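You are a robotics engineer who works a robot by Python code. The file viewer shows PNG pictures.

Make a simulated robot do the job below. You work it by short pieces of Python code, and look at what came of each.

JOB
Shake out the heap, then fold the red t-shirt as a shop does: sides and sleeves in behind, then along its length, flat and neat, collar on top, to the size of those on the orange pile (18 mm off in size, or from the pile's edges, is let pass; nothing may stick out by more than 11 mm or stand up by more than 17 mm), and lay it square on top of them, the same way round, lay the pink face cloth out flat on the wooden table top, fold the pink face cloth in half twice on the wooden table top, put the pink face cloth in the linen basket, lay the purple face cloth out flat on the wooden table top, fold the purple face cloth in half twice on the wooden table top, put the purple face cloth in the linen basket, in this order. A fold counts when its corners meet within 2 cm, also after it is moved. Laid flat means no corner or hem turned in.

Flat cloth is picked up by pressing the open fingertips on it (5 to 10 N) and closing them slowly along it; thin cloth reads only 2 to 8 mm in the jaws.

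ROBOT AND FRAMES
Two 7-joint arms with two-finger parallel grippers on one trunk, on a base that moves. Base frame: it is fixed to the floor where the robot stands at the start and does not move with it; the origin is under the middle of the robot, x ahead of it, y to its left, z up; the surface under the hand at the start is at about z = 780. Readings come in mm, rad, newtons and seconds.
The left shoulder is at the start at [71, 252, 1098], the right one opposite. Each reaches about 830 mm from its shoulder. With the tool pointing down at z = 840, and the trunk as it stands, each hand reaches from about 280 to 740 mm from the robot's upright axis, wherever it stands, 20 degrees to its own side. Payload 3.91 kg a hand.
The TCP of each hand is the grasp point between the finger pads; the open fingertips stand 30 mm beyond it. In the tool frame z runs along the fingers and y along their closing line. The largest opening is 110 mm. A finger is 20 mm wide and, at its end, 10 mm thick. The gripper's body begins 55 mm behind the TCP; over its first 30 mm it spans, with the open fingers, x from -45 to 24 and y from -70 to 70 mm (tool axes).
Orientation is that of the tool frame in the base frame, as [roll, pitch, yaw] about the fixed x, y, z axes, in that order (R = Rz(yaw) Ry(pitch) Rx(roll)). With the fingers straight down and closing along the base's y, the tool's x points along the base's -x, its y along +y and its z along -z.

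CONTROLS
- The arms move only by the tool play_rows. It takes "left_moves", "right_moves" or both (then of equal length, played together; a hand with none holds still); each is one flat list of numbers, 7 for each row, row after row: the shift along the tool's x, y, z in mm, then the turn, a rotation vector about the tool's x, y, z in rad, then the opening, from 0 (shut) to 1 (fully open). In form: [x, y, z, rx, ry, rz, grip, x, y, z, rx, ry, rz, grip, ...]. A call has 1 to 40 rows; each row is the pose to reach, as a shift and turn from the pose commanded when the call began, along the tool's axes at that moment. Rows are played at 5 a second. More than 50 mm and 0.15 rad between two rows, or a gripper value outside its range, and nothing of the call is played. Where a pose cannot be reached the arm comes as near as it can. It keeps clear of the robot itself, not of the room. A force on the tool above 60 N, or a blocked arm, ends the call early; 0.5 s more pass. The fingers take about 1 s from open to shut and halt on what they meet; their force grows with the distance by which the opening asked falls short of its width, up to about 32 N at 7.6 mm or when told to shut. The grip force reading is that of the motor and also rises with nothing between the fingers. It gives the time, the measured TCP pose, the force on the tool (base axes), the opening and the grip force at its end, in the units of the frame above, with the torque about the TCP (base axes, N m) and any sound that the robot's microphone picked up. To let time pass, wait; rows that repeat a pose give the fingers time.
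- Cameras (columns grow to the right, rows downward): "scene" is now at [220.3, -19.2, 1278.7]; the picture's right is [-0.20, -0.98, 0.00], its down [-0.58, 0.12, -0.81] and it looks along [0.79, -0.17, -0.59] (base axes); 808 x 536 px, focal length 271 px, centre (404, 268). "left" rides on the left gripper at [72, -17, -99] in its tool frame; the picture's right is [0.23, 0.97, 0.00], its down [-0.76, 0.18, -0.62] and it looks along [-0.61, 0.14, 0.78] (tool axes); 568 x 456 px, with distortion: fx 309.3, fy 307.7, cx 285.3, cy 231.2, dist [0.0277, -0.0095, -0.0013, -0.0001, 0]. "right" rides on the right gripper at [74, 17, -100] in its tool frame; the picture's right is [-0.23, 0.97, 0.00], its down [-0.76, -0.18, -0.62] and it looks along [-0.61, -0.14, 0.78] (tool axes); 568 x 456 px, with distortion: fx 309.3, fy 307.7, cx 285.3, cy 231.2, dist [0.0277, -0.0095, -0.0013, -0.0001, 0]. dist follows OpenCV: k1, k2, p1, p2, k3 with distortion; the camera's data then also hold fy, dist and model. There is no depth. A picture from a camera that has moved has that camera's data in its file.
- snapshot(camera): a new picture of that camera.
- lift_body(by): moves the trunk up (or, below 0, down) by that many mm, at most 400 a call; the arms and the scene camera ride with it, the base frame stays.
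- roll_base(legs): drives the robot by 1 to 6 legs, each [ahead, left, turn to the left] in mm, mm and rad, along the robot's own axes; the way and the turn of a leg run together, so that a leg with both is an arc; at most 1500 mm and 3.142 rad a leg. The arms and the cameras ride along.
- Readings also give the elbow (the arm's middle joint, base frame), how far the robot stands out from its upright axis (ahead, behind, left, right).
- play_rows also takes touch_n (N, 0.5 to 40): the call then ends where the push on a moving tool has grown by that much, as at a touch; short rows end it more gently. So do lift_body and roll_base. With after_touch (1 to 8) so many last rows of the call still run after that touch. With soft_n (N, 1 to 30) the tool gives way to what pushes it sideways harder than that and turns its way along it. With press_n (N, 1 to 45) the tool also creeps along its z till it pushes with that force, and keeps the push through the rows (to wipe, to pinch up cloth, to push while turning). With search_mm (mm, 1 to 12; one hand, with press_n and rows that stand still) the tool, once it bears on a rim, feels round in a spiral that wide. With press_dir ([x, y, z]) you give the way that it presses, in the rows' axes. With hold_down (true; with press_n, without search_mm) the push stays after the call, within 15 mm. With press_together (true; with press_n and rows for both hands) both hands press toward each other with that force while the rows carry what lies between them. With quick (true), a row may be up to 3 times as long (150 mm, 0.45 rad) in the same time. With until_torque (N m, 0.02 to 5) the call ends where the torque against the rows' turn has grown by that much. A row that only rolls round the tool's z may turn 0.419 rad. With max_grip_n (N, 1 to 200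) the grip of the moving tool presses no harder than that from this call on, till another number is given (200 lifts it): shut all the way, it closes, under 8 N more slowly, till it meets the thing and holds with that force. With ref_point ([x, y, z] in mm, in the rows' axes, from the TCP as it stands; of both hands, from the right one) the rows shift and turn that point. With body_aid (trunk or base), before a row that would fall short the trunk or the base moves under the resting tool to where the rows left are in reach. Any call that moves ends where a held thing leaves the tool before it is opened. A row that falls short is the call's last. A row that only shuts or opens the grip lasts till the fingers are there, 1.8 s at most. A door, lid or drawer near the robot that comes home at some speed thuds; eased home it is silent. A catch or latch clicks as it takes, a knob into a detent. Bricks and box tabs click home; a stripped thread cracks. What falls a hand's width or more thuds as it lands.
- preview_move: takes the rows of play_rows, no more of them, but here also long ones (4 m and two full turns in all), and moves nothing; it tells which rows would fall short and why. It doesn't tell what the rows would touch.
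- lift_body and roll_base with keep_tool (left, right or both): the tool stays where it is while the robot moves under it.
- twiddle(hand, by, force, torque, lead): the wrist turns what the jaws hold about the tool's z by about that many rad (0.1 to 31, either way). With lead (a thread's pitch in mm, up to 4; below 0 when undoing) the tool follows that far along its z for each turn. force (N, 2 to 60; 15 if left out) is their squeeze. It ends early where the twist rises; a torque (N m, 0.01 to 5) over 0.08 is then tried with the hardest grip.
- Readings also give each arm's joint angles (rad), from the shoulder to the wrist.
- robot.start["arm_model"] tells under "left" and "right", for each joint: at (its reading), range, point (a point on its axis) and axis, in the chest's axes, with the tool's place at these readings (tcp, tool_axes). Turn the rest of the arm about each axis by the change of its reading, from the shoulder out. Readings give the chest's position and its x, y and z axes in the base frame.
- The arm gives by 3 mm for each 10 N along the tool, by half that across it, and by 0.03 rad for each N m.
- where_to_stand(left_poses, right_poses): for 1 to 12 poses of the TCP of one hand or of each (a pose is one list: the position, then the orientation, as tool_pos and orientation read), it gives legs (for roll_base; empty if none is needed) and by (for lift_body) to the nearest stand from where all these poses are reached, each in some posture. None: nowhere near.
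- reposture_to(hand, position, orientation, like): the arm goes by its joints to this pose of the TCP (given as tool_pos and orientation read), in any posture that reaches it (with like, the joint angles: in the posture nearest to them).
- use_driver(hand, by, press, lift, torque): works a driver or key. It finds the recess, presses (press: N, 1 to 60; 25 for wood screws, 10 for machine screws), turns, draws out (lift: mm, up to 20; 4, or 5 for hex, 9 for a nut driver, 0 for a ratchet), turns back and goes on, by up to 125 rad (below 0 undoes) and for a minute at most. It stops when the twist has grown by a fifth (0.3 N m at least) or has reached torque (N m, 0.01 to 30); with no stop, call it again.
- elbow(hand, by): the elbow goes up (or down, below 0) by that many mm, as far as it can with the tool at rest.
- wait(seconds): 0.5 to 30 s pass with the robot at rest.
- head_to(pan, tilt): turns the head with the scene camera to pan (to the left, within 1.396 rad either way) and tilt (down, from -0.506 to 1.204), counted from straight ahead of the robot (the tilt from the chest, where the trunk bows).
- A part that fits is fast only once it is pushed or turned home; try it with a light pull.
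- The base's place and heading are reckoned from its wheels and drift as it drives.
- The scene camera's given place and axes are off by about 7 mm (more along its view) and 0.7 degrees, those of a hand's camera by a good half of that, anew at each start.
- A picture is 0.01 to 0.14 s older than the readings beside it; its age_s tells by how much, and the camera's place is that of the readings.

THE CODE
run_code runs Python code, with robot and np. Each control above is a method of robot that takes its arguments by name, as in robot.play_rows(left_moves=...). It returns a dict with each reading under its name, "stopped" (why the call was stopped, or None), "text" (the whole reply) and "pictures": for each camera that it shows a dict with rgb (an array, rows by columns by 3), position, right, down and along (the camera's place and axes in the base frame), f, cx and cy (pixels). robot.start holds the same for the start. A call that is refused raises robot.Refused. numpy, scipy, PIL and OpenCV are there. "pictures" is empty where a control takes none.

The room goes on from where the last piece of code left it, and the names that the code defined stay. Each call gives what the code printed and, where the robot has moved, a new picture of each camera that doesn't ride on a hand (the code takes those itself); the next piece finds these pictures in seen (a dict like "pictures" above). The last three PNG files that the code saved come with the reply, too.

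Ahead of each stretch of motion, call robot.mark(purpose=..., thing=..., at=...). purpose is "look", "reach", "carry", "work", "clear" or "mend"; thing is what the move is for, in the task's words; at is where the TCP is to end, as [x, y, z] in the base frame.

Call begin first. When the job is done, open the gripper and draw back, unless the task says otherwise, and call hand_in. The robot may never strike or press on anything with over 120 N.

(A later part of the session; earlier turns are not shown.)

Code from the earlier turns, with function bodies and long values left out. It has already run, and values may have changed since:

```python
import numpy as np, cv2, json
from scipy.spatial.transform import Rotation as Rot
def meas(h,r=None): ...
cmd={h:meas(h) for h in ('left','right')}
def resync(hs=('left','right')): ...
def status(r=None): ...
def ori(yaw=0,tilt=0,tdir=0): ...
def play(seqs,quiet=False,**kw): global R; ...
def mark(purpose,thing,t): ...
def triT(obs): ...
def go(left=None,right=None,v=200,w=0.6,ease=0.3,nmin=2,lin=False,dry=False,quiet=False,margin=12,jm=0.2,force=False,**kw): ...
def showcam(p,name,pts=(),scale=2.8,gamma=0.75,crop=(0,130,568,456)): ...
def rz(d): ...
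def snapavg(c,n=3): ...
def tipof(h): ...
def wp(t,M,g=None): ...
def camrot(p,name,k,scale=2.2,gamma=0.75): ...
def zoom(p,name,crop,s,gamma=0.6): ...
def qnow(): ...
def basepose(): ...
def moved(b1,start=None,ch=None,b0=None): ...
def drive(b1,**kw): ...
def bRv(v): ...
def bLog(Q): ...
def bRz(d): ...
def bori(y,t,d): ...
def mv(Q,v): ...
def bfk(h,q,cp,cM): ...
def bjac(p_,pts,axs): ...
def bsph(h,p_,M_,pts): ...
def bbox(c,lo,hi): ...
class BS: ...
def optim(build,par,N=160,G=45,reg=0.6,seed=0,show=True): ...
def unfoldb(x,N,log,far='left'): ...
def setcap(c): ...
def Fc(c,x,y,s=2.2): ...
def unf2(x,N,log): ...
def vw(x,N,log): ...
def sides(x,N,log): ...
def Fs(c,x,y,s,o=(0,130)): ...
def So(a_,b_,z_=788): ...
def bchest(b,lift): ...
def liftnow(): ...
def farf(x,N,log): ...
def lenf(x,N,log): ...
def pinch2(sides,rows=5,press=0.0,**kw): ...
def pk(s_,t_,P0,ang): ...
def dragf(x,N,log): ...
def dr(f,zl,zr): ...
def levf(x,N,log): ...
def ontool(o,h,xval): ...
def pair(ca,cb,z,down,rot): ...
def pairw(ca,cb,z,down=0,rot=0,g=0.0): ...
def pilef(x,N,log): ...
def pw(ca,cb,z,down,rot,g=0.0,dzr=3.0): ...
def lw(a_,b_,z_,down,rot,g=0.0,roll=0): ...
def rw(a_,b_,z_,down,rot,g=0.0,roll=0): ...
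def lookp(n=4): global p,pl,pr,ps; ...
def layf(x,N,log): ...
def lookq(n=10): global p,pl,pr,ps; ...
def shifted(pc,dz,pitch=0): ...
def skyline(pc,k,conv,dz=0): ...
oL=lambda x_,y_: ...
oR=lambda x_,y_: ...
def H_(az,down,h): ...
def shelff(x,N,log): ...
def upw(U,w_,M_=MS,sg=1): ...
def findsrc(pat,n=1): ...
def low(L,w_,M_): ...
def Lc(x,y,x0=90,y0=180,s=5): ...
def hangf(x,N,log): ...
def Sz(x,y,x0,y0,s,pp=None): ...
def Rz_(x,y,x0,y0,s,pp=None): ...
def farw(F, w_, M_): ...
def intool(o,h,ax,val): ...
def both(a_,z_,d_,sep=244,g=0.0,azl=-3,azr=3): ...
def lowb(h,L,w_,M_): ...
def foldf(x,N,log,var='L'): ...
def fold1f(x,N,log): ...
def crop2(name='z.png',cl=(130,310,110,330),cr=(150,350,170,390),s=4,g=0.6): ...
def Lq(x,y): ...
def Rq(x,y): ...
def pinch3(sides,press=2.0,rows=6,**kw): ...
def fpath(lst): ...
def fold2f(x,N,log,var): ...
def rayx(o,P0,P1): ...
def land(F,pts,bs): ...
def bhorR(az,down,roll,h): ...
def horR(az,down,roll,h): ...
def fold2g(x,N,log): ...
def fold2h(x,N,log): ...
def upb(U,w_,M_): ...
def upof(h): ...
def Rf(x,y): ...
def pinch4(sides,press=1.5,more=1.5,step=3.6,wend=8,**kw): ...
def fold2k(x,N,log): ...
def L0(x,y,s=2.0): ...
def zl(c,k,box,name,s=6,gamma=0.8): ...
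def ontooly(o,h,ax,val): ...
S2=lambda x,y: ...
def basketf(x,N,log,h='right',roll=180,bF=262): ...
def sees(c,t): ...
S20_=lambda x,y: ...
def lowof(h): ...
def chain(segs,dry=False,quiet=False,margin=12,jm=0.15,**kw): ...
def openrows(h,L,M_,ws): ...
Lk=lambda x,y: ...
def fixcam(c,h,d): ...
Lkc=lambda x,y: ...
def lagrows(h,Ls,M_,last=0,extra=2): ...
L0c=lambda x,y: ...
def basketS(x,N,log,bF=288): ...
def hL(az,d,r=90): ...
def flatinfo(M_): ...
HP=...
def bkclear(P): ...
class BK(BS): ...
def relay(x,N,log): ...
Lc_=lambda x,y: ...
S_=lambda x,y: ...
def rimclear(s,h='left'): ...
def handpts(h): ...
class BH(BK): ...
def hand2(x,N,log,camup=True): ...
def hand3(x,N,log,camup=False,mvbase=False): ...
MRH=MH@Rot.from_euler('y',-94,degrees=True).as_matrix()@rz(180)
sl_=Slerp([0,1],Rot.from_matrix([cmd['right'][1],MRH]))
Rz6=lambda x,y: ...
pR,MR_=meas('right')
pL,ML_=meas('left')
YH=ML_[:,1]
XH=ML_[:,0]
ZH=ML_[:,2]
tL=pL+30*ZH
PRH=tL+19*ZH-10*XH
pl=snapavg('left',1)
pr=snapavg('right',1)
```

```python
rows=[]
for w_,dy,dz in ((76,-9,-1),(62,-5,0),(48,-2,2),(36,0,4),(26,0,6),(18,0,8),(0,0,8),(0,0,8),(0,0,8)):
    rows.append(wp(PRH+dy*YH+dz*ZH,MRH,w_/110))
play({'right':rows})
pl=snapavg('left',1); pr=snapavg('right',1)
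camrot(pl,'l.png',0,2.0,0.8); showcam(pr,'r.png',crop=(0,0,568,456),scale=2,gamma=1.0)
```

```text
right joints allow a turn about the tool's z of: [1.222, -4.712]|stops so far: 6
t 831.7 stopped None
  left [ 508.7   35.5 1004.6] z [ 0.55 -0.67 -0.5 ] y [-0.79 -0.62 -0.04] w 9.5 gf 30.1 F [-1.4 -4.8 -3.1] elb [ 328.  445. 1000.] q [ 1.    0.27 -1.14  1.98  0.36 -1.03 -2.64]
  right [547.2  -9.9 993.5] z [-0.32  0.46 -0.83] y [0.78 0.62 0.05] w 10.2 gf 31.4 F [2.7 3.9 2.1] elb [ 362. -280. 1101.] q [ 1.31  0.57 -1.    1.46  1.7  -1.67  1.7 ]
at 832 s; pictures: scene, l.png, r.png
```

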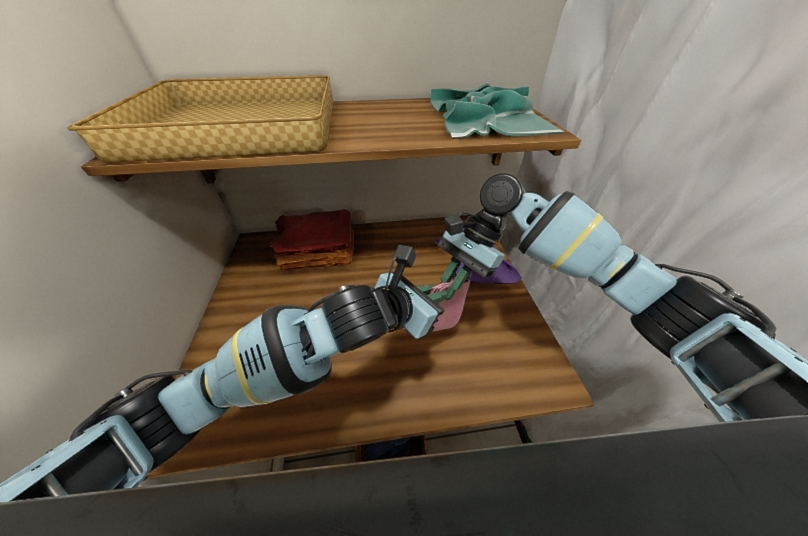

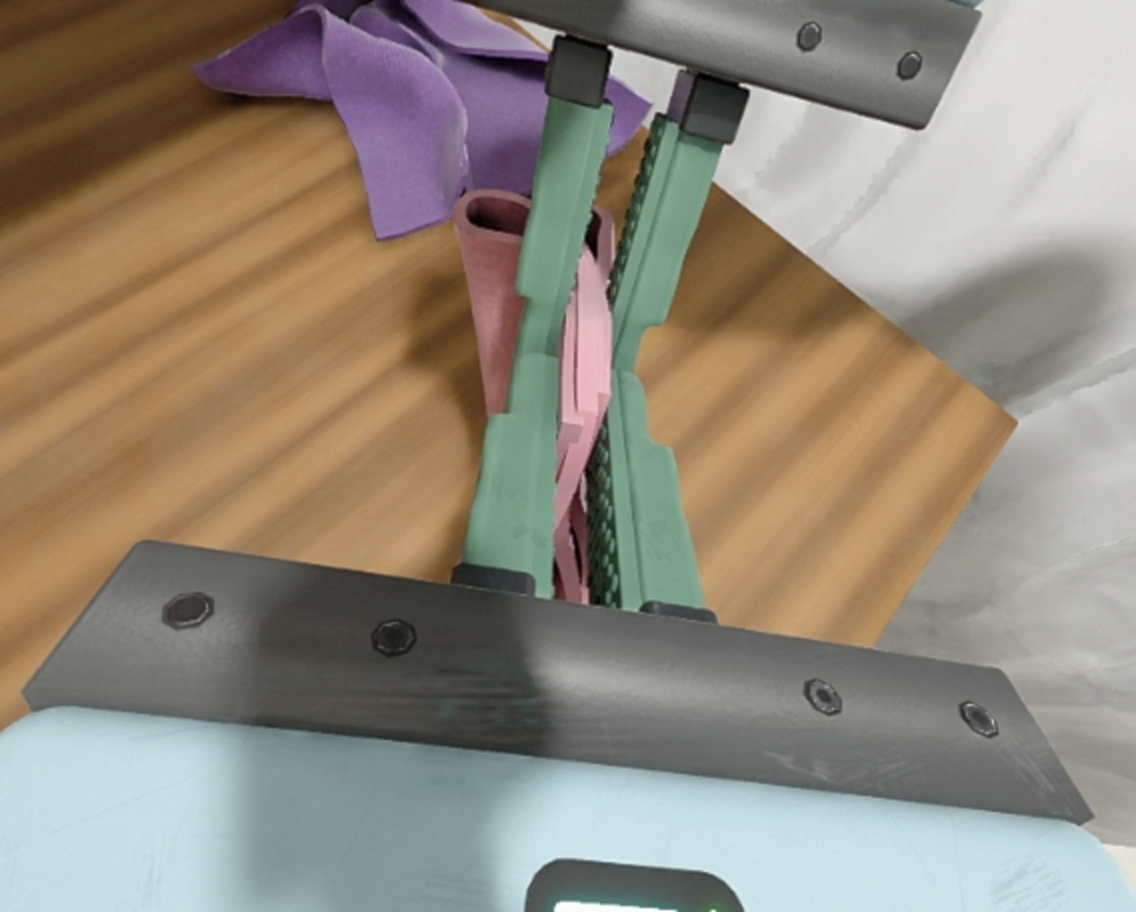

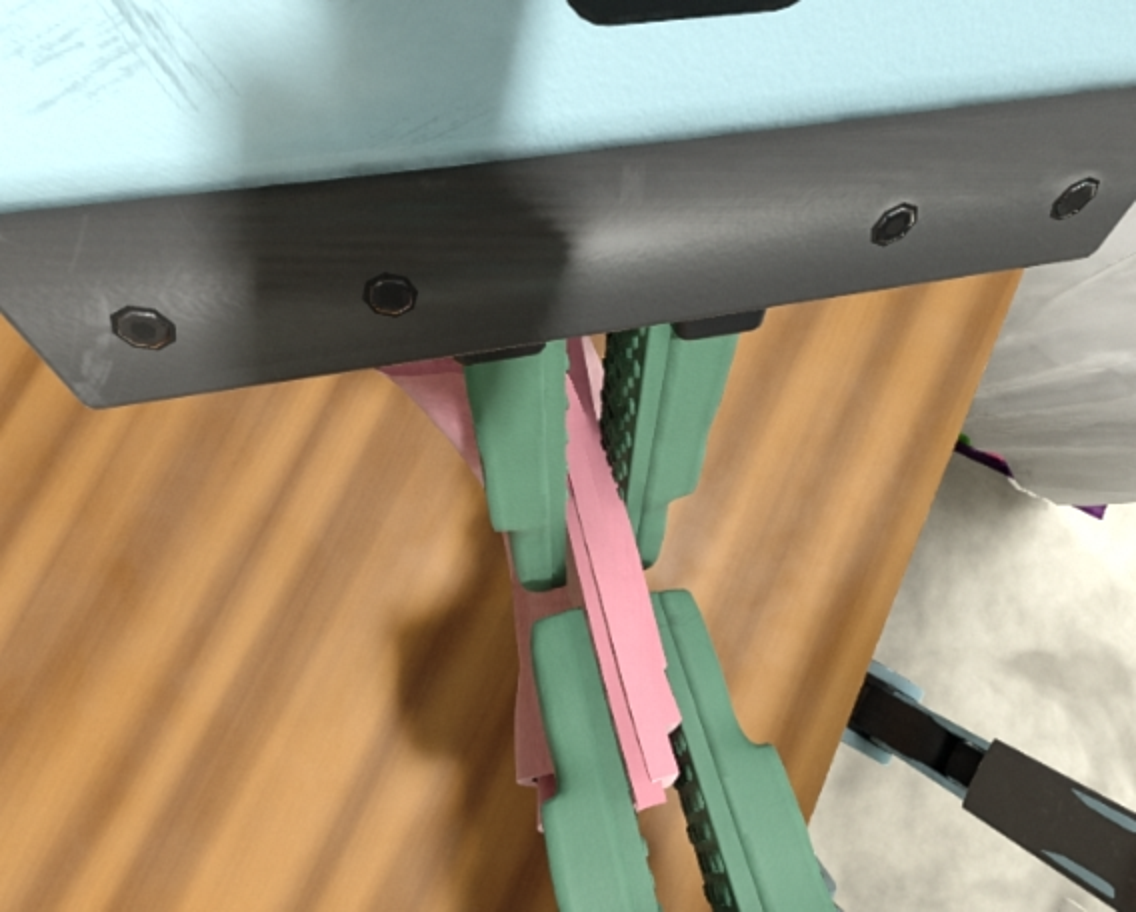

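```python
resync(); pR,MR0=cmd['right']; tR=tipof('right'); pL,ML0=cmd['left']; tL=tipof('left')
GRp=tL+4*ML0[:,2]-44*ML0[:,0]        # new left tip, in the present arrangement
def hand4(x,N,log):
    s=BH(N,log=log); o=np.zeros(N); s.j4=0.05; tile=lambda M_:np.tile(M_,(N,1,1))
    def q(): 
        if log: print('    q',s.q['left'][0].round(2),s.q['right'][0].round(2))
    def Lw(t,az,d,r): return (tuple(o+v for v in t),bhorR(o+az,o+d,o+r,'left'))
    Q=bRz(x['yaw'])@bRv(np.outer(np.radians(x['tl']),ML0[:,2])); sh=np.c_[x['da'],x['db'],x['dz']]
    mp=lambda P_,f=1:(tR+sh*f+mv(bRv(bLog(Q)*f),np.tile(P_-tR,(N,1))))
    Qh=bRv(bLog(Q)*0.5); M2=Q@ML0@rz(-180)
    s.move(left=(np.tile(tL-52*ML0[:,2]-8*ML0[:,0],(N,1)),tile(ML0@rz(-8))),n=2,score=False)
    s.move(left=(mp((tL+GRp)/2-62*ML0[:,2],0.5),Qh@ML0@rz(-90)),right=(mp(tR,0.5),Qh@MR0),n=4); s.swv(x['sl2'],0,n=2)
    s.move(left=(mp(GRp-65*ML0[:,2]),M2),right=(mp(tR),Q@MR0),n=4); s.move(left=(mp(GRp),M2),n=2); q()
    s.move(right=(mp(tR-65*MR0[:,2]),Q@MR0),n=2)
    s.move(left=Lw((520,130,1080),-28,30,-25),right=((o+600,o-110,o+1000),bori(o+30,o+25,o+80)),n=4); s.swv(x['sl3'],0,n=2)
    s.move(left=Lw((570,260,1250),-10,22,0),n=3); s.move(left=Lw((620,300,1375),0,x['d1'],0),n=3); s.move(left=Lw((760,305,1378),0,x['d1'],0),n=2)
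    s.move(left=Lw((855,305,1302),0,30,0),n=3); s.move(left=Lw((815,303,1262),0,40,0),n=2); q()
    return s
par=dict(tl=(15,0,45),yaw=(0,-15,30),da=(0,-30,50),db=(0,-40,80),dz=(10,-10,80),sl2=(0,-0.8,0.8),sl3=(0,-0.8,0.8),d1=(20,5,30))
xh=optim(hand4,par,N=130,G=30,reg=1.0)
```

```text
score -1.9 min 6.2 {'tl': 16.0, 'yaw': -8.0, 'da': 2.0, 'db': 9.0, 'dz': 5.0, 'sl2': 0.51, 'sl3': 0.44, 'd1': 11.0}
  move {} Lelb [225. 418. 926.] Relb [ 340. -305. 1091.] tips [ 493.   74. 1003.] [539.   8. 971.]
  swivel {'lwall': 43} Lelb [276. 481. 969.] Relb [ 340. -305. 1091.] tips [ 493.   74. 1003.] [539.   8. 971.]
  move {} Lelb [199. 402. 915.] Relb [ 316. -326. 1082.] tips [500.  95. 988.] [540.  13. 974.]
  move {} Lelb [211. 369. 918.] Relb [ 316. -326. 1082.] tips [529.  47. 956.] [540.  13. 974.]
    q [ 0.53  0.01 -0.57  1.94  0.54 -1.17 -0.66] [ 1.15  0.73 -0.9   1.78  1.58 -1.32  1.92]
  move {} Lelb [211. 369. 918.] Relb [ 310. -349. 1108.] tips [529.  47. 956.] [ 540.  -27. 1025.]
  move {'ljm': 25} Lelb [278. 403. 953.] Relb [ 322. -346. 1125.] tips [ 520.  130. 1080.] [ 600. -110. 1000.]
  swivel {'ljm': 25} Lelb [320. 459. 998.] Relb [ 322. -346. 1125.] tips [ 520.  130. 1080.] [ 600. -110. 1000.]
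  move {'ljm': 5, 'lwall': 7} Lelb [ 377.  517. 1118.] Relb [ 322. -346. 1125.] tips [ 570.  260. 1250.] [ 600. -110. 1000.]
  move {'ljm': 5, 'lwall': 10} Lelb [ 400.  509. 1190.] Relb [ 322. -346. 1125.] tips [ 620.  300. 1375.] [ 600. -110. 1000.]
  move {'lwall': 25} Lelb [ 412.  480. 1203.] Relb [ 322. -346. 1125.] tips [ 760.  305. 1378.] [ 600. -110. 1000.]
  move {} Lelb [ 426.  415. 1250.] Relb [ 322. -346. 1125.] tips [ 855.  305. 1302.] [ 600. -110. 1000.]
  move {} Lelb [ 425.  429. 1230.] Relb [ 322. -346. 1125.] tips [ 815.  303. 1262.] [ 600. -110. 1000.]
    q [ 1.75  0.19 -0.72  1.05  0.54 -1.46 -1.09] [ 1.3   0.81 -0.88  1.58  1.51 -1.54  0.11]
at 832 s; pictures: none, as the robot has not moved
```

```python
Q=rz(-4)@Rot.from_rotvec(ML0[:,2]*np.radians(18)).as_matrix(); shf=np.array([4,12,5.])
Qf=lambda f:Rot.from_rotvec(Rot.from_matrix(Q).as_rotvec()*f).as_matrix()
mp=lambda P_,f=1:tR+shf*f+Qf(f)@(P_-tR)
M2=Q@ML0@rz(-180)
segs=[dict(left=[wp(tL,ML0,0.28)]*2,rows=True),
      dict(left=[wp(tL-50*ML0[:,2]-4*ML0[:,0],ML0@rz(-4),0.35),wp(mp((tL+GRp)/2-66*ML0[:,2],0.5),Qf(0.5)@ML0@rz(-90),0.55),wp(mp(GRp-72*ML0[:,2]),M2,0.68)],
           right=[wp(tR,MR0,0),wp(mp(tR,0.5),Qf(0.5)@MR0,0),wp(mp(tR),Q@MR0,0)],v=110,w=0.72)]
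s=chain(segs,dry=True)
mark('mend','pink face cloth',mp(GRp-102*ML0[:,2]))
chain(segs,jm=0.05,quiet=True); status()
p=snapavg('scene',2); pl=snapavg('left',1); pr=snapavg('right',1); plc=fixcam(pl,'left',(4.5,0,2.3))
camrot(pl,'l.png',2,2.0,0.8); showcam(pr,'r.png',crop=(0,0,568,456),scale=2,gamma=1.0)
```

```text
sim left ikerr 0.1 jm 0.15 j2 {'wall': (51, 'elbow')} q [ 0.31 -0.25 -0.3   2.22  0.41 -1.49 -0.94] elb [142. 291. 913.]
  sim right ikerr 0.1 jm 0.34 j6 {'curtain': (78, 'elbow'), 'shelf': (51, 'wrist')} q [ 1.15  0.72 -0.9   1.75  1.59 -1.33  1.84] elb [ 319. -323. 1080.]
  arm-arm 56
25 rows every row is in reach
left joints allow a turn about the tool's z of: [5.061, 0.0]|right joints allow a turn about the tool's z of: [1.047, -4.712]|stops so far: 6
t 838.4 stopped None
  left [ 478.5  122.8 1007.4] z [ 0.51 -0.7  -0.5 ] y [0.86 0.41 0.31] w 74.8 gf 0.0 F [ 0.4 -1.7 -1.3] elb [160. 344. 906.] q [ 0.36 -0.08 -0.4   2.22  0.46 -1.4  -0.76]
  right [542.1  -3.2 996.2] z [-0.03  0.63 -0.78] y [0.86 0.41 0.31] w 10.0 gf 31.0 F [1.  0.  0.1] elb [ 320. -322. 1080.] q [ 1.14  0.71 -0.89  1.74  1.59 -1.34  1.83]
at 839 s; pictures: scene, l.png, r.png
```

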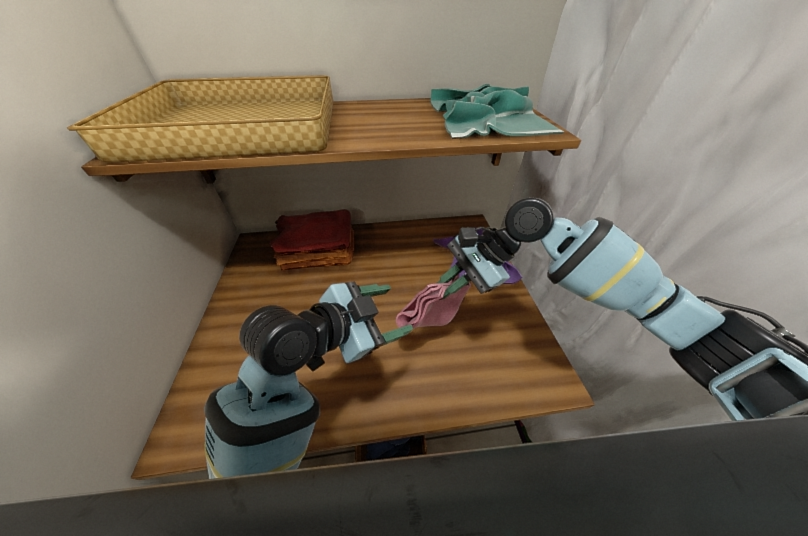

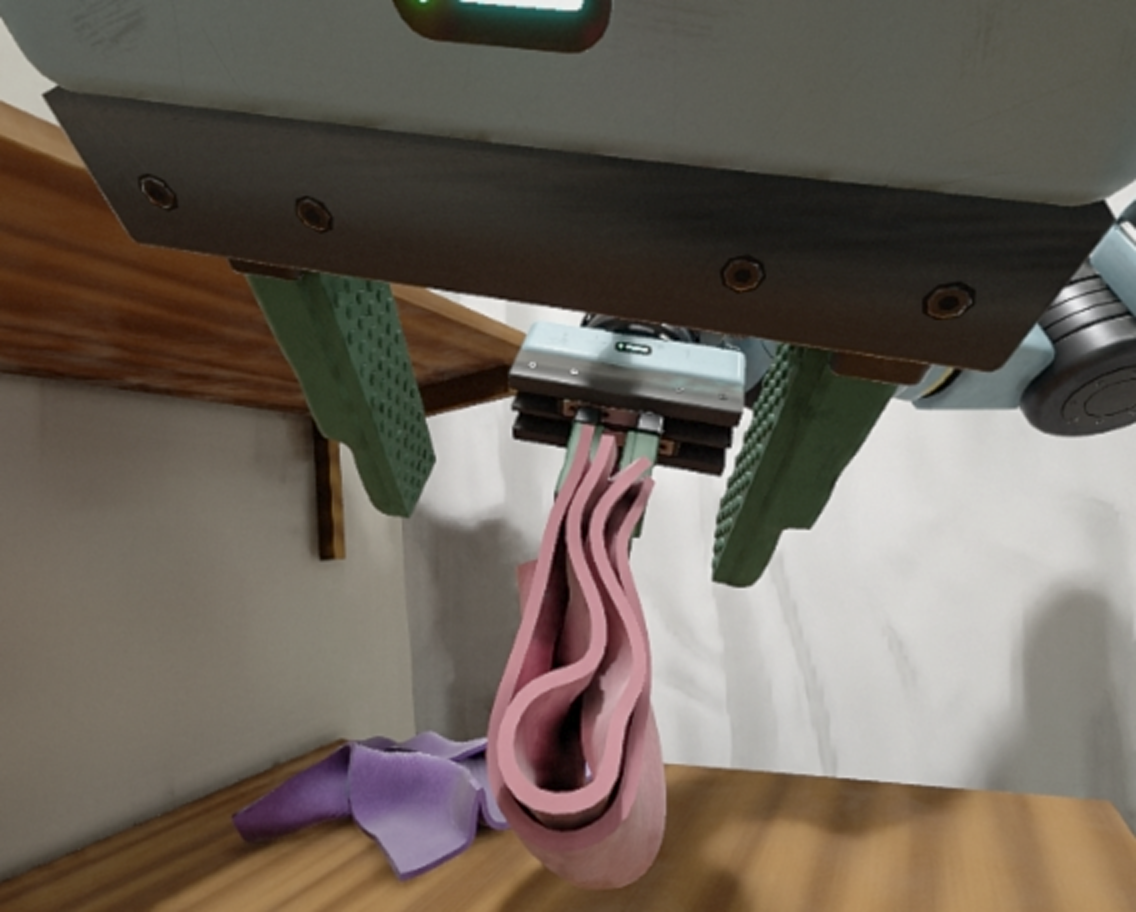

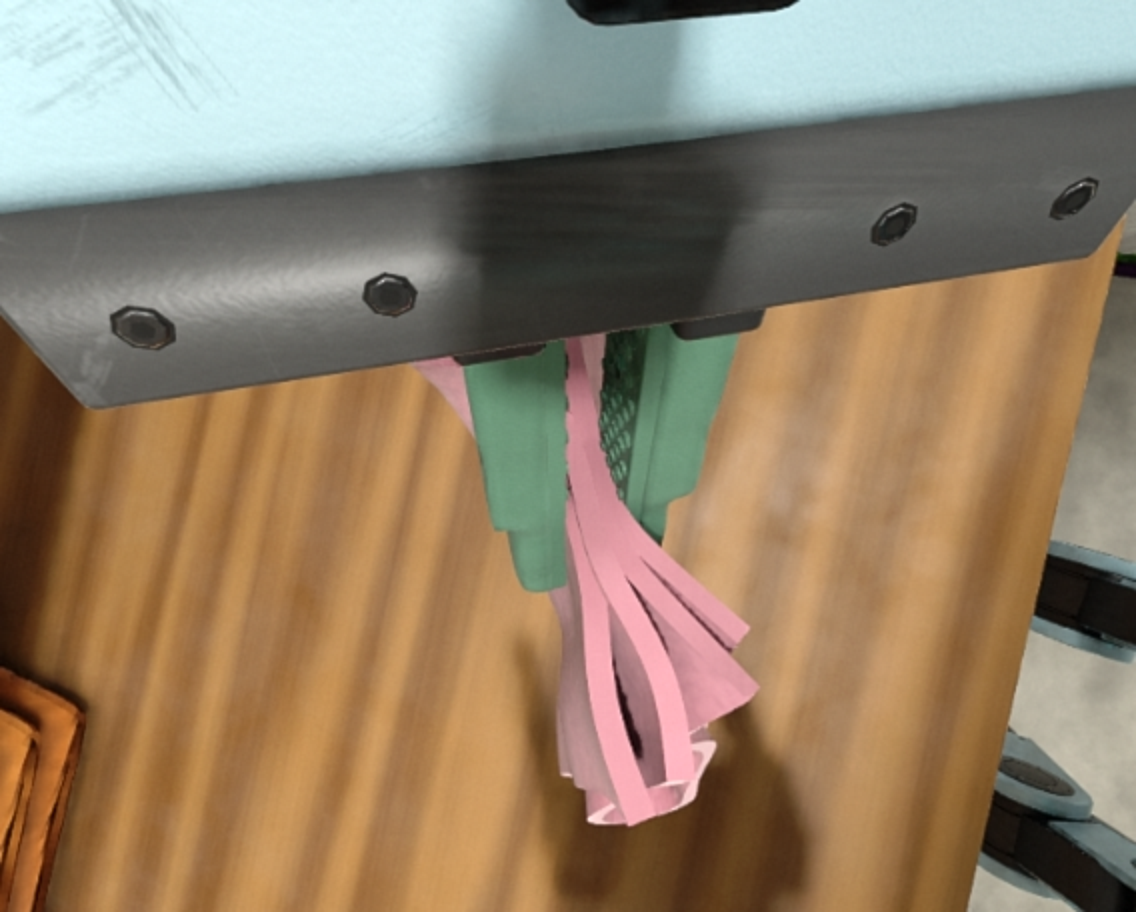

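```python
L2c=lambda x,y:(plc,567-((x+0.5)/2-0.5),455-((y+0.5)/2-0.5))
pL2,M2m=meas('left'); inL=lambda X:(M2m.T@(np.array(X)-pL2)).round(1)
for nm,a_,b_ in (('top',(586,427),(637,822)),('2',(608,438),(680,780)),('3',(645,460),(757,688)),('bottom',(650,482),(747,630))):
    X,e=triT([L2c(*a_),Rf(*b_)]); print(nm,inL(X),e)
print('loop outer',inL(triT([L2c(505,790),Rf(565,775)])[0]),'inner',inL(triT([L2c(505,765),Rf(590,815)])[0]))
for z_ in (70,85):
    print(z_,[ontooly(L2c(*q_),'left',2,z_)[0].tolist() for q_ in ((545,560),(525,630),(495,720),(625,570),(645,640),(640,740),(560,825))])
```

```text
top [-57.6   5.2  64.8] [0.6, 0.6]
2 [-57.3  -2.9  68.6] [0.7, 0.7]
3 [-58.6 -18.3  78.5] [0.4, 0.4]
bottom [-56.2 -21.5  88.6] [0.3, 0.3]
loop outer [56.   6.1 86.3] inner [52.3  3.7 73.6]
70 [[-5.6, 6.8, 70.0], [17.7, 6.9, 70.0], [43.1, 8.1, 70.0], [-7.8, -18.2, 70.0], [12.7, -27.4, 70.0], [39.3, -30.0, 70.0], [62.3, -14.1, 70.0]]
85 [[-13.2, 9.0, 85.0], [12.0, 9.2, 85.0], [39.7, 10.5, 85.0], [-15.7, -18.1, 85.0], [6.7, -28.1, 85.0], [35.6, -30.9, 85.0], [60.5, -13.6, 85.0]]
at 839 s; pictures: none, as the robot has not moved
```

```python
resync(); M2=cmd['left'][1]; t2=tipof('left'); G2=t2+M2@np.array([0,-5,78.])
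mark('mend','pink face cloth',G2-30*M2[:,2])
chain([dict(left=[wp(t2+M2@np.array([0,-7,30.]),M2,0.62),wp(G2+M2@np.array([0,-2,0.]),M2,0.56)],v=75),
       dict(left=[wp(G2+M2@np.array([0,dy,0.]),M2,w_/110) for w_,dy in ((48,-1),(36,0),(26,1),(18,2),(0,2),(0,2),(0,2))],rows=True)],jm=0.05)
pl=snapavg('left',1); pr=snapavg('right',1)
camrot(pl,'l.png',2,2.0,0.8); showcam(pr,'r.png',crop=(0,0,568,456),scale=2,gamma=1.0)
```

```text
sim left ikerr 0.0 jm 0.24 j2 {} q [ 0.41 -0.16 -0.46  1.95  0.39 -1.22 -0.81] elb [174. 315. 913.]
left joints allow a turn about the tool's z of: [5.236, 0.0]|stops so far: 6
t 842.8 stopped None
  left [515.9  66.8 967.8] z [ 0.51 -0.7  -0.5 ] y [0.86 0.4  0.31] w 10.0 gf 32.2 F [ 1.  -1.4 -1. ] elb [188. 340. 913.] q [ 0.46 -0.08 -0.52  1.96  0.42 -1.18 -0.72]
  right [541.9  -3.3 996. ] z [-0.03  0.63 -0.78] y [0.86 0.41 0.3 ] w 10.0 gf 30.9 F [0.4 0.  0.2] elb [ 320. -322. 1079.] q [ 1.14  0.71 -0.89  1.74  1.59 -1.34  1.83]
at 843 s; pictures: scene, l.png, r.png
```

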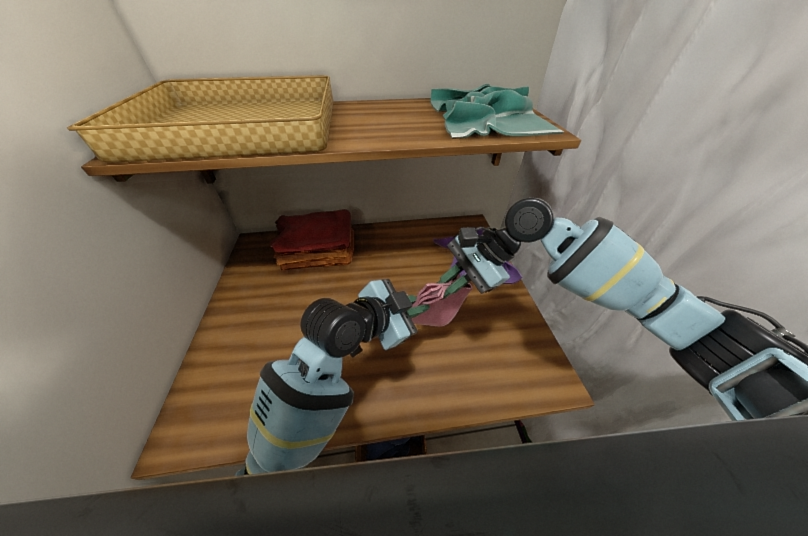

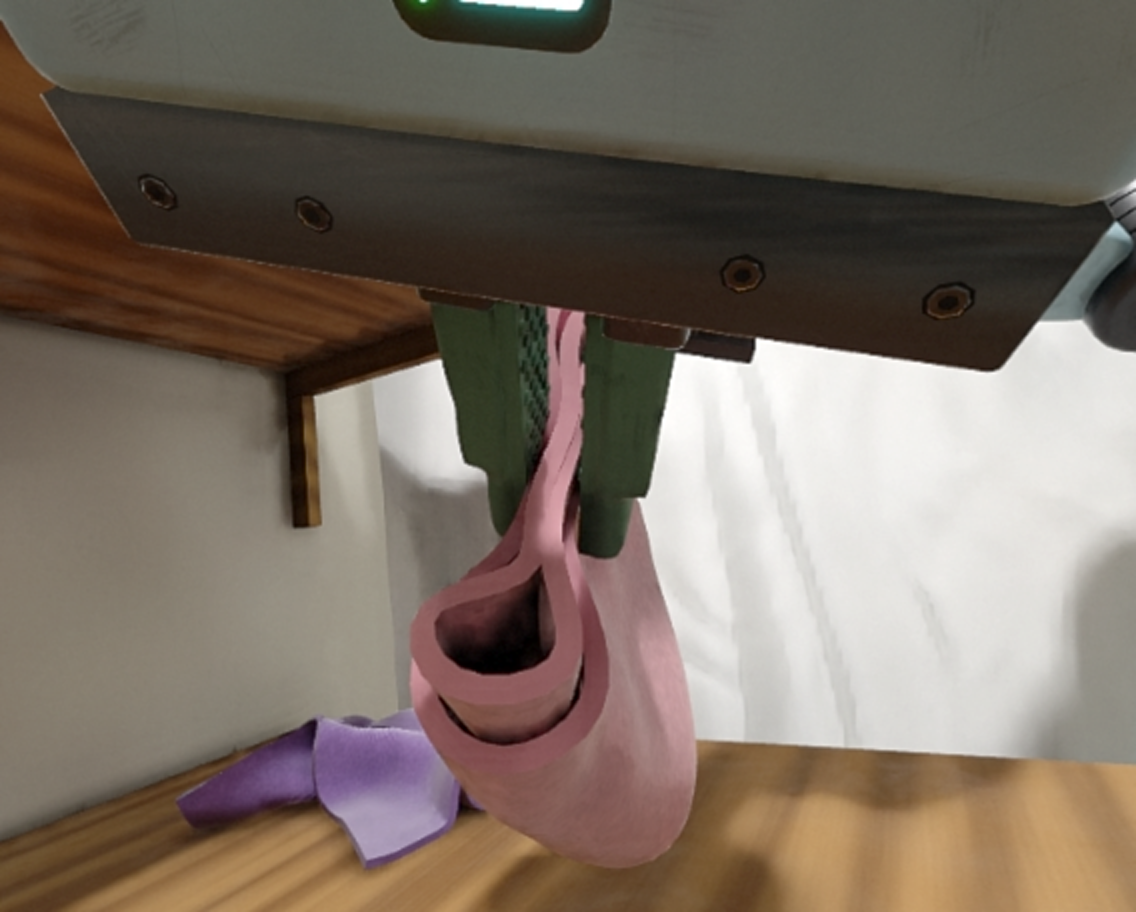

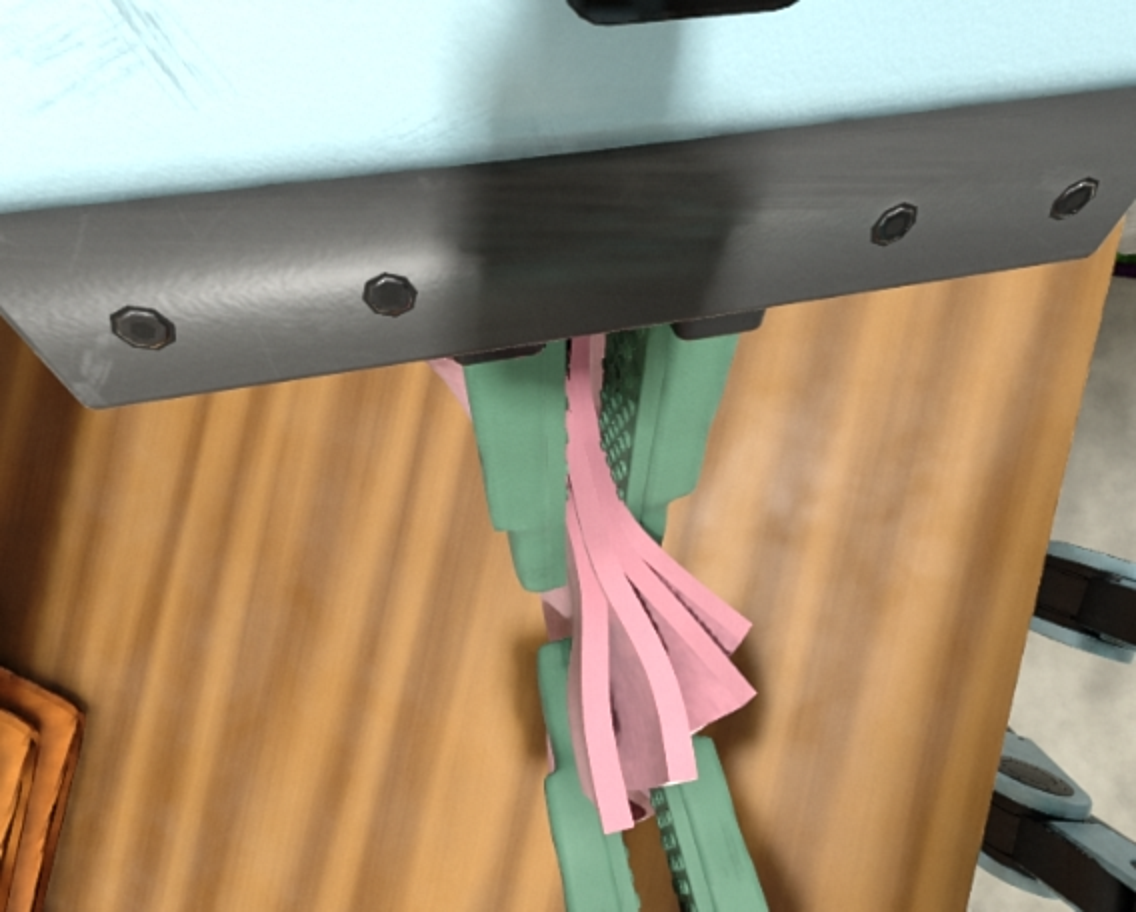

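```python
resync(); tR=tipof('right'); MR1=cmd['right'][1]
def up2(x,N,log):
    s=BH(N,log=log); o=np.zeros(N); s.j4=0.05; tile=lambda M_:np.tile(M_,(N,1,1))
    def q(): 
        if log: print('    q',s.q['left'][0].round(2),s.q['right'][0].round(2))
    def Lw(t,az,d,r): return (tuple(o+v for v in t),bhorR(o+az,o+d,o+r,'left'))
    s.move(right=(np.tile(tR-55*MR1[:,2],(N,1)),tile(MR1)),n=2,score=False)
    s.move(left=Lw((x['a1'],x['b1'],1050),x['az1'],x['dd1'],-15),right=((o+600,o-90,o+990),bori(o+30,o+25,o+70)),n=4); s.swv(x['sl'],0,n=2)
    s.move(left=Lw((x['a2'],x['b2'],1230),x['az2'],x['dd2'],0),n=3); s.move(left=Lw((x['a3'],x['b3'],1372),x['az3'],x['d1'],0),n=3); s.move(left=Lw((760,x['b4'],1376),0,x['d2'],0),n=2)
    s.move(left=Lw((855,305,1302),0,30,0),n=3); s.move(left=Lw((818,303,1260),0,40,0),n=2); s.move(left=Lw((795,303,1228),0,45,0),n=2); q()
    return s
par=dict(a1=(590,520,640),b1=(120,30,250),az1=(-30,-55,0),dd1=(25,5,35),a2=(630,560,640),b2=(200,60,330),az2=(-10,-40,15),dd2=(15,-5,30),a3=(635,580,650),b3=(260,100,340),az3=(0,-30,15),d1=(15,-5,30),b4=(300,280,330),d2=(20,0,30),sl=(0,-0.5,0.6))
xh=optim(up2,par,N=130,G=30,reg=0.7)
```

```text
score 41.6 min 43.3 {'a1': 591.0, 'b1': 121.0, 'az1': -31.0, 'dd1': 25.0, 'a2': 628.0, 'b2': 212.0, 'az2': -13.0, 'dd2': 14.0, 'a3': 642.0, 'b3': 262.0, 'az3': -7.0, 'd1': 6.0, 'b4': 300.0, 'd2': 19.0, 'sl': 0.06}
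  move {'ljm': 43} Lelb [268. 407. 947.] Relb [ 319. -346. 1119.] tips [ 591.  121. 1050.] [600. -90. 990.]
  swivel {} Lelb [273. 416. 952.] Relb [ 319. -346. 1119.] tips [ 591.  121. 1050.] [600. -90. 990.]
  move {} Lelb [ 358.  429. 1032.] Relb [ 319. -346. 1119.] tips [ 628.  212. 1230.] [600. -90. 990.]
  move {'ljm': 42} Lelb [ 405.  427. 1120.] Relb [ 319. -346. 1119.] tips [ 642.  262. 1372.] [600. -90. 990.]
  move {} Lelb [ 424.  413. 1191.] Relb [ 319. -346. 1119.] tips [ 760.  300. 1376.] [600. -90. 990.]
  move {} Lelb [ 428.  384. 1231.] Relb [ 319. -346. 1119.] tips [ 855.  305. 1302.] [600. -90. 990.]
  move {'lrim': 43} Lelb [ 427.  391. 1207.] Relb [ 319. -346. 1119.] tips [ 818.  303. 1260.] [600. -90. 990.]
  move {'lfurn': 43, 'lrim': 44} Lelb [ 424.  396. 1183.] Relb [ 319. -346. 1119.] tips [ 795.  303. 1228.] [600. -90. 990.]
    q [ 1.59  0.07 -0.41  1.13  0.28 -1.63 -1.24] [ 1.27  0.81 -0.91  1.66  1.43 -1.46  0.18]
at 843 s; pictures: none, as the robot has not moved
```

```python
MRpark=ori(30,25,70)
segs=[dict(right=[wp(tR,MR1,0.3)]*2,rows=True),dict(right=[wp(tR-50*MR1[:,2],MR1,0.4)],v=110,ease=0.2),
      dict(left=[wp((585,115,1050),hL(-31,25,-8),0)],right=[wp((600,-90,995),MRpark,0.4)],v=130,w=0.7)]
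mark('mend','pink face cloth',(562,129,1063))
chain(segs,jm=0.1)
p=snapavg('scene',3); pl=snapavg('left',1); pr=snapavg('right',1); plc=fixcam(pl,'left',(4.5,0,2.3))
camrot(pl,'l.png',1,2.2,0.8); showcam(pr,'r.png',crop=(0,0,568,456),scale=2,gamma=0.9); zoom(p,'z.png',(310,190,480,325),6.5,0.85)
```

```text
sim left ikerr 0.2 jm 0.32 j2 {} q [ 0.75  0.15 -0.7   2.11  0.15 -1.27 -1.07] elb [273. 414. 951.]
  sim right ikerr 0.1 jm 0.48 j6 {'curtain': (54, 'elbow')} q [ 1.29  0.81 -0.91  1.67  1.44 -1.46  0.19] elb [ 320. -347. 1122.]
  arm-arm 120
left joints allow a turn about the tool's z of: [4.189, -0.873]|right joints allow a turn about the tool's z of: [2.793, -3.142]|stops so far: 6
t 848.0 stopped None
  left [ 561.4  129.3 1062.2] z [ 0.78 -0.46 -0.43] y [ 0.44 -0.09  0.89] w 9.8 gf 31.3 F [ 0.5 -2.  -1.4] elb [274. 413. 951.] q [ 0.75  0.15 -0.7   2.11  0.14 -1.28 -1.07]
  right [ 594.  -102.5 1022.1] z [ 0.15  0.4  -0.9 ] y [-0.52  0.81  0.27] w 42.2 gf 0.1 F [ 1.  -0.2  0.2] elb [ 317. -349. 1122.] q [ 1.28  0.82 -0.91  1.68  1.44 -1.45  0.2 ]
at 848 s; pictures: scene, l.png, r.png, z.png
```

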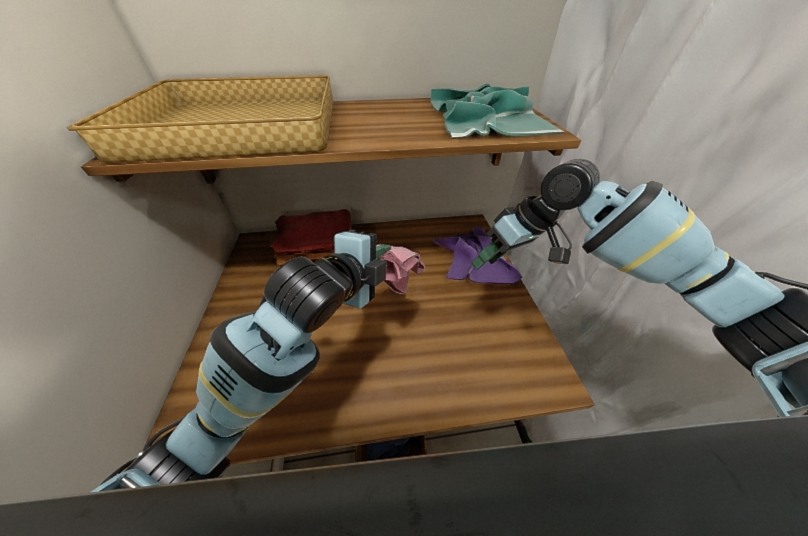

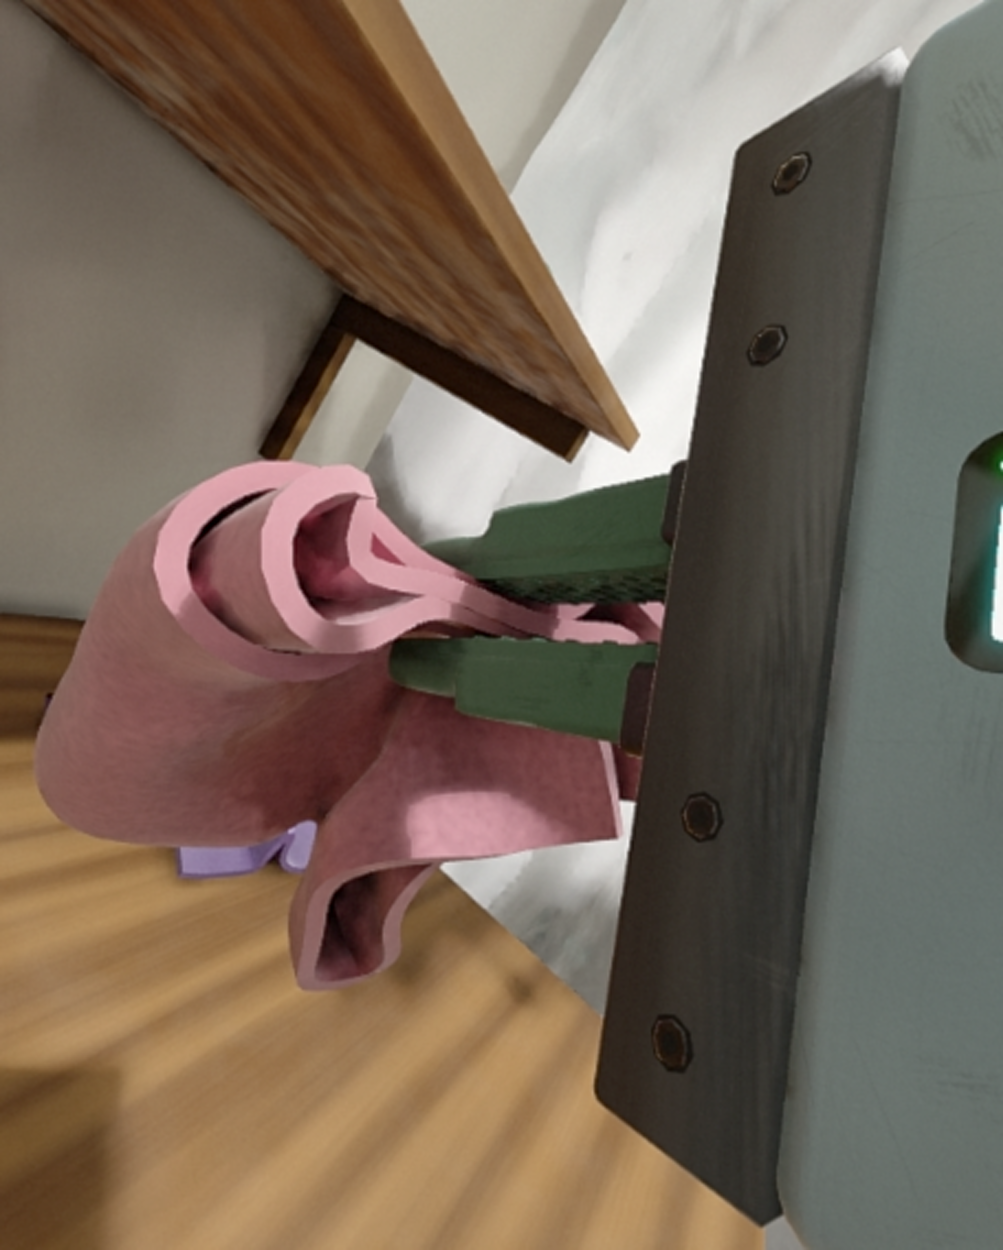

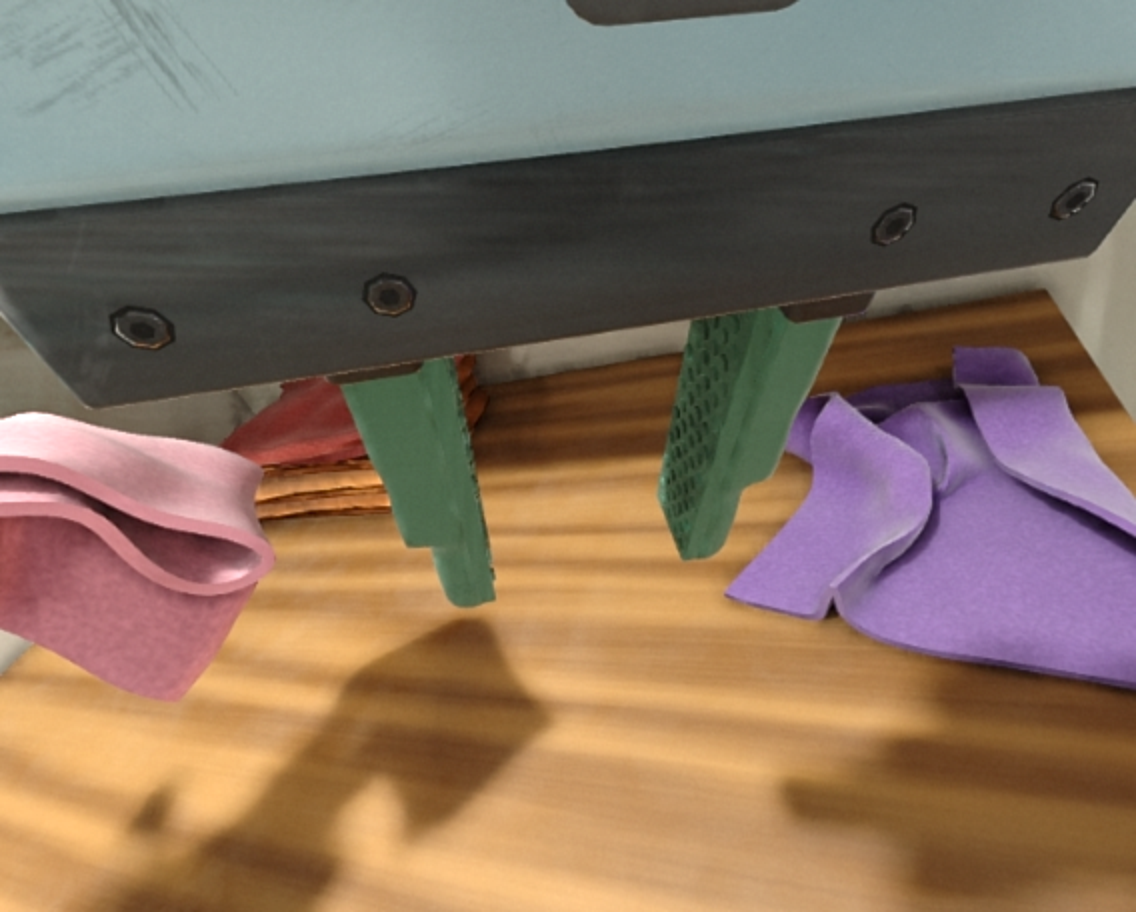

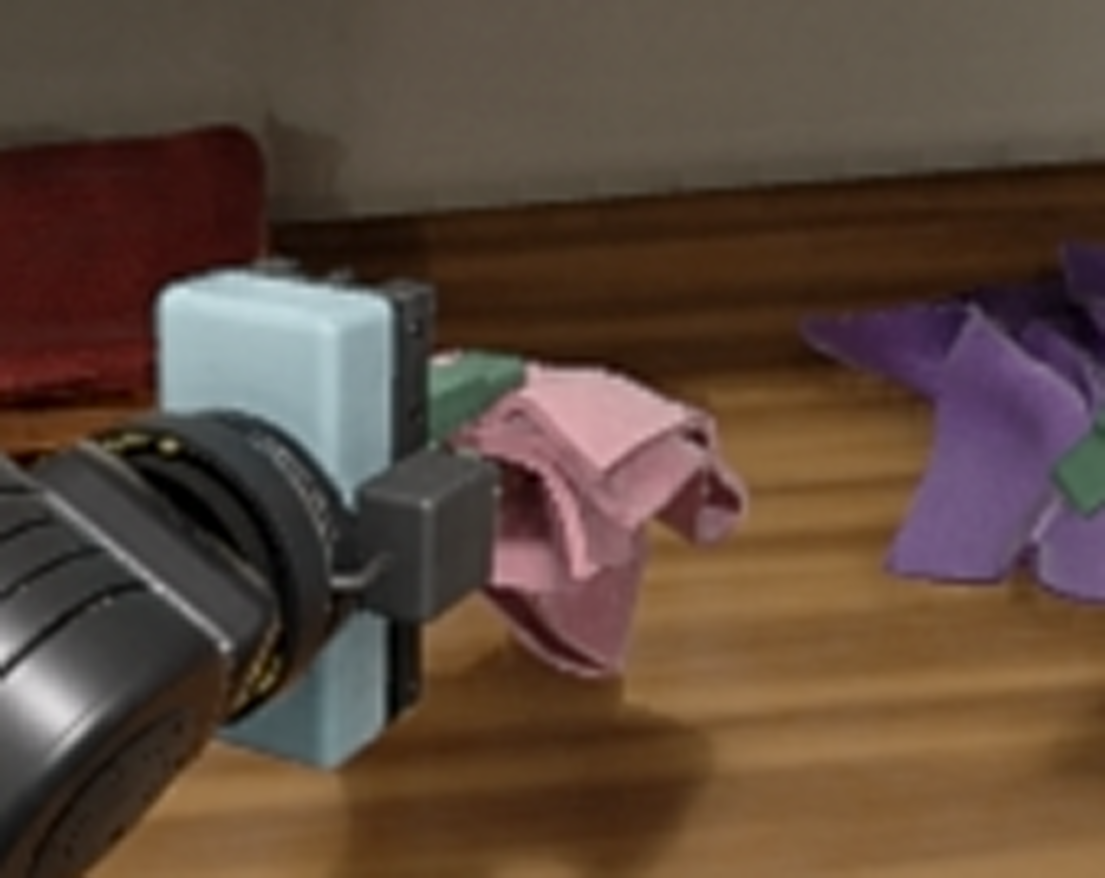

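```python
S_=lambda x,y: Sz(x,y,310,190,6.5); pL2,M2m=meas('left'); t_=tipof('left')
rel=lambda X:(rz(31)@(np.array(X)-t_)).round()
X,e=triT([Lc_(320,988),Rf(178,700),S_(615,672)]); print('bottom crease',rel(X),inL(X),e)
X,e=triT([Rf(268,572),S_(735,520)]); print('top crease',rel(X),inL(X),e)
X,e=triT([Lc_(640,798),S_(580,575)]); print('3rd F',rel(X),inL(X),e)
for x_ in (-25,-35,-45): print('bottom F',x_,ontool(Lc_(620,837),'left',x_),rel(pL2+M2m@ontool(Lc_(620,837),'left',x_)))
for x_ in (-50,-56): print('top F',ontool(S_(603,470),'left',x_),'2nd',ontool(S_(625,525),'left',x_))
for x_ in (45,60): Y=ontool(Lc_(45,790),'left',x_); print('tube far',Y,rel(pL2+M2m@Y),'bottom',rel(pL2+M2m@ontool(Lc_(150,840),'left',x_)))
Y=ontool(Lc_(160,570),'left',55); print('tube near',Y,rel(pL2+M2m@Y))
```

```text
bottom crease [   3.  -33. -111.] [ -19.2 -102.    80.3] [3.1, 2.5, 3.6]
top crease [ 55. -57. -75.] [-50.2 -51.  111.4] [1.4, 1.4]
3rd F [-40. -46. -11.] [-42.1 -32.4  -1.6] [0.1, 0.1]
bottom F -25 [-25.  -38.9 -12.2] [-53. -30. -14.]
bottom F -35 [-35.  -40.7  -3.6] [-46. -40. -18.]
bottom F -45 [-45.  -42.5   4.9] [-38. -51. -22.]
top F [-50.    1.4  -8.4] 2nd [-50.  -19.9  10.2]
top F [-56.    6.6 -23.1] 2nd [-56.  -14.   -5.2]
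tube far [ 45.  -79.1 216.9] [ 132.   34. -157.] bottom [-11.  37. -65.]
tube far [ 60.  -55.3  88. ] [ 24.  52. -83.] bottom [-61.  53. -27.]
tube near [55.  -3.1 51.2] [ 14.  54. -20.]
at 848 s; pictures: none, as the robot has not moved
```

```python
upw_=[wp((622,225,1220),hL(-14,15,0),0),wp((645,345,1368),hL(-3,8,0),0),wp((765,410,1378),hL(3,11,0),0),wp((890,428,1322),hL(6,14,0),0)]
layw=[wp((892,430,1300),hL(6,15,0),0),wp((868,443,1290),hL(6,22,0),0),wp((838,459,1275),hL(7,32,0),0),wp((811,475,1261),hL(8,41,0),0),wp((796,483,1246),hL(8,44,0),0),wp((793,485,1228),hL(8,45,0),0)]
s=chain([dict(left=upw_,v=170,ease=0.6),dict(left=layw,v=70)],dry=True); print([bkclear(p_+HP@M_.T).min().round() for p_,M_,_ in s['left']][-16:])
```

```text
sim left ikerr 0.2 jm 0.31 j6 {'wall': (30, 'cam'), 'shelf': (50, 'body'), 'basket': (-24, 'body')} q [ 1.56  0.32 -0.27  1.14  0.31 -1.62 -1.38] elb [ 409.  480. 1178.]
36 rows every row is in reach
[np.float64(48.0), np.float64(42.0), np.float64(40.0), np.float64(36.0), np.float64(25.0), np.float64(23.0), np.float64(24.0), np.float64(21.0), np.float64(19.0), np.float64(12.0), np.float64(14.0), np.float64(15.0), np.float64(18.0), np.float64(22.0), np.float64(19.0), np.float64(14.0)]
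at 848 s; pictures: scene
```

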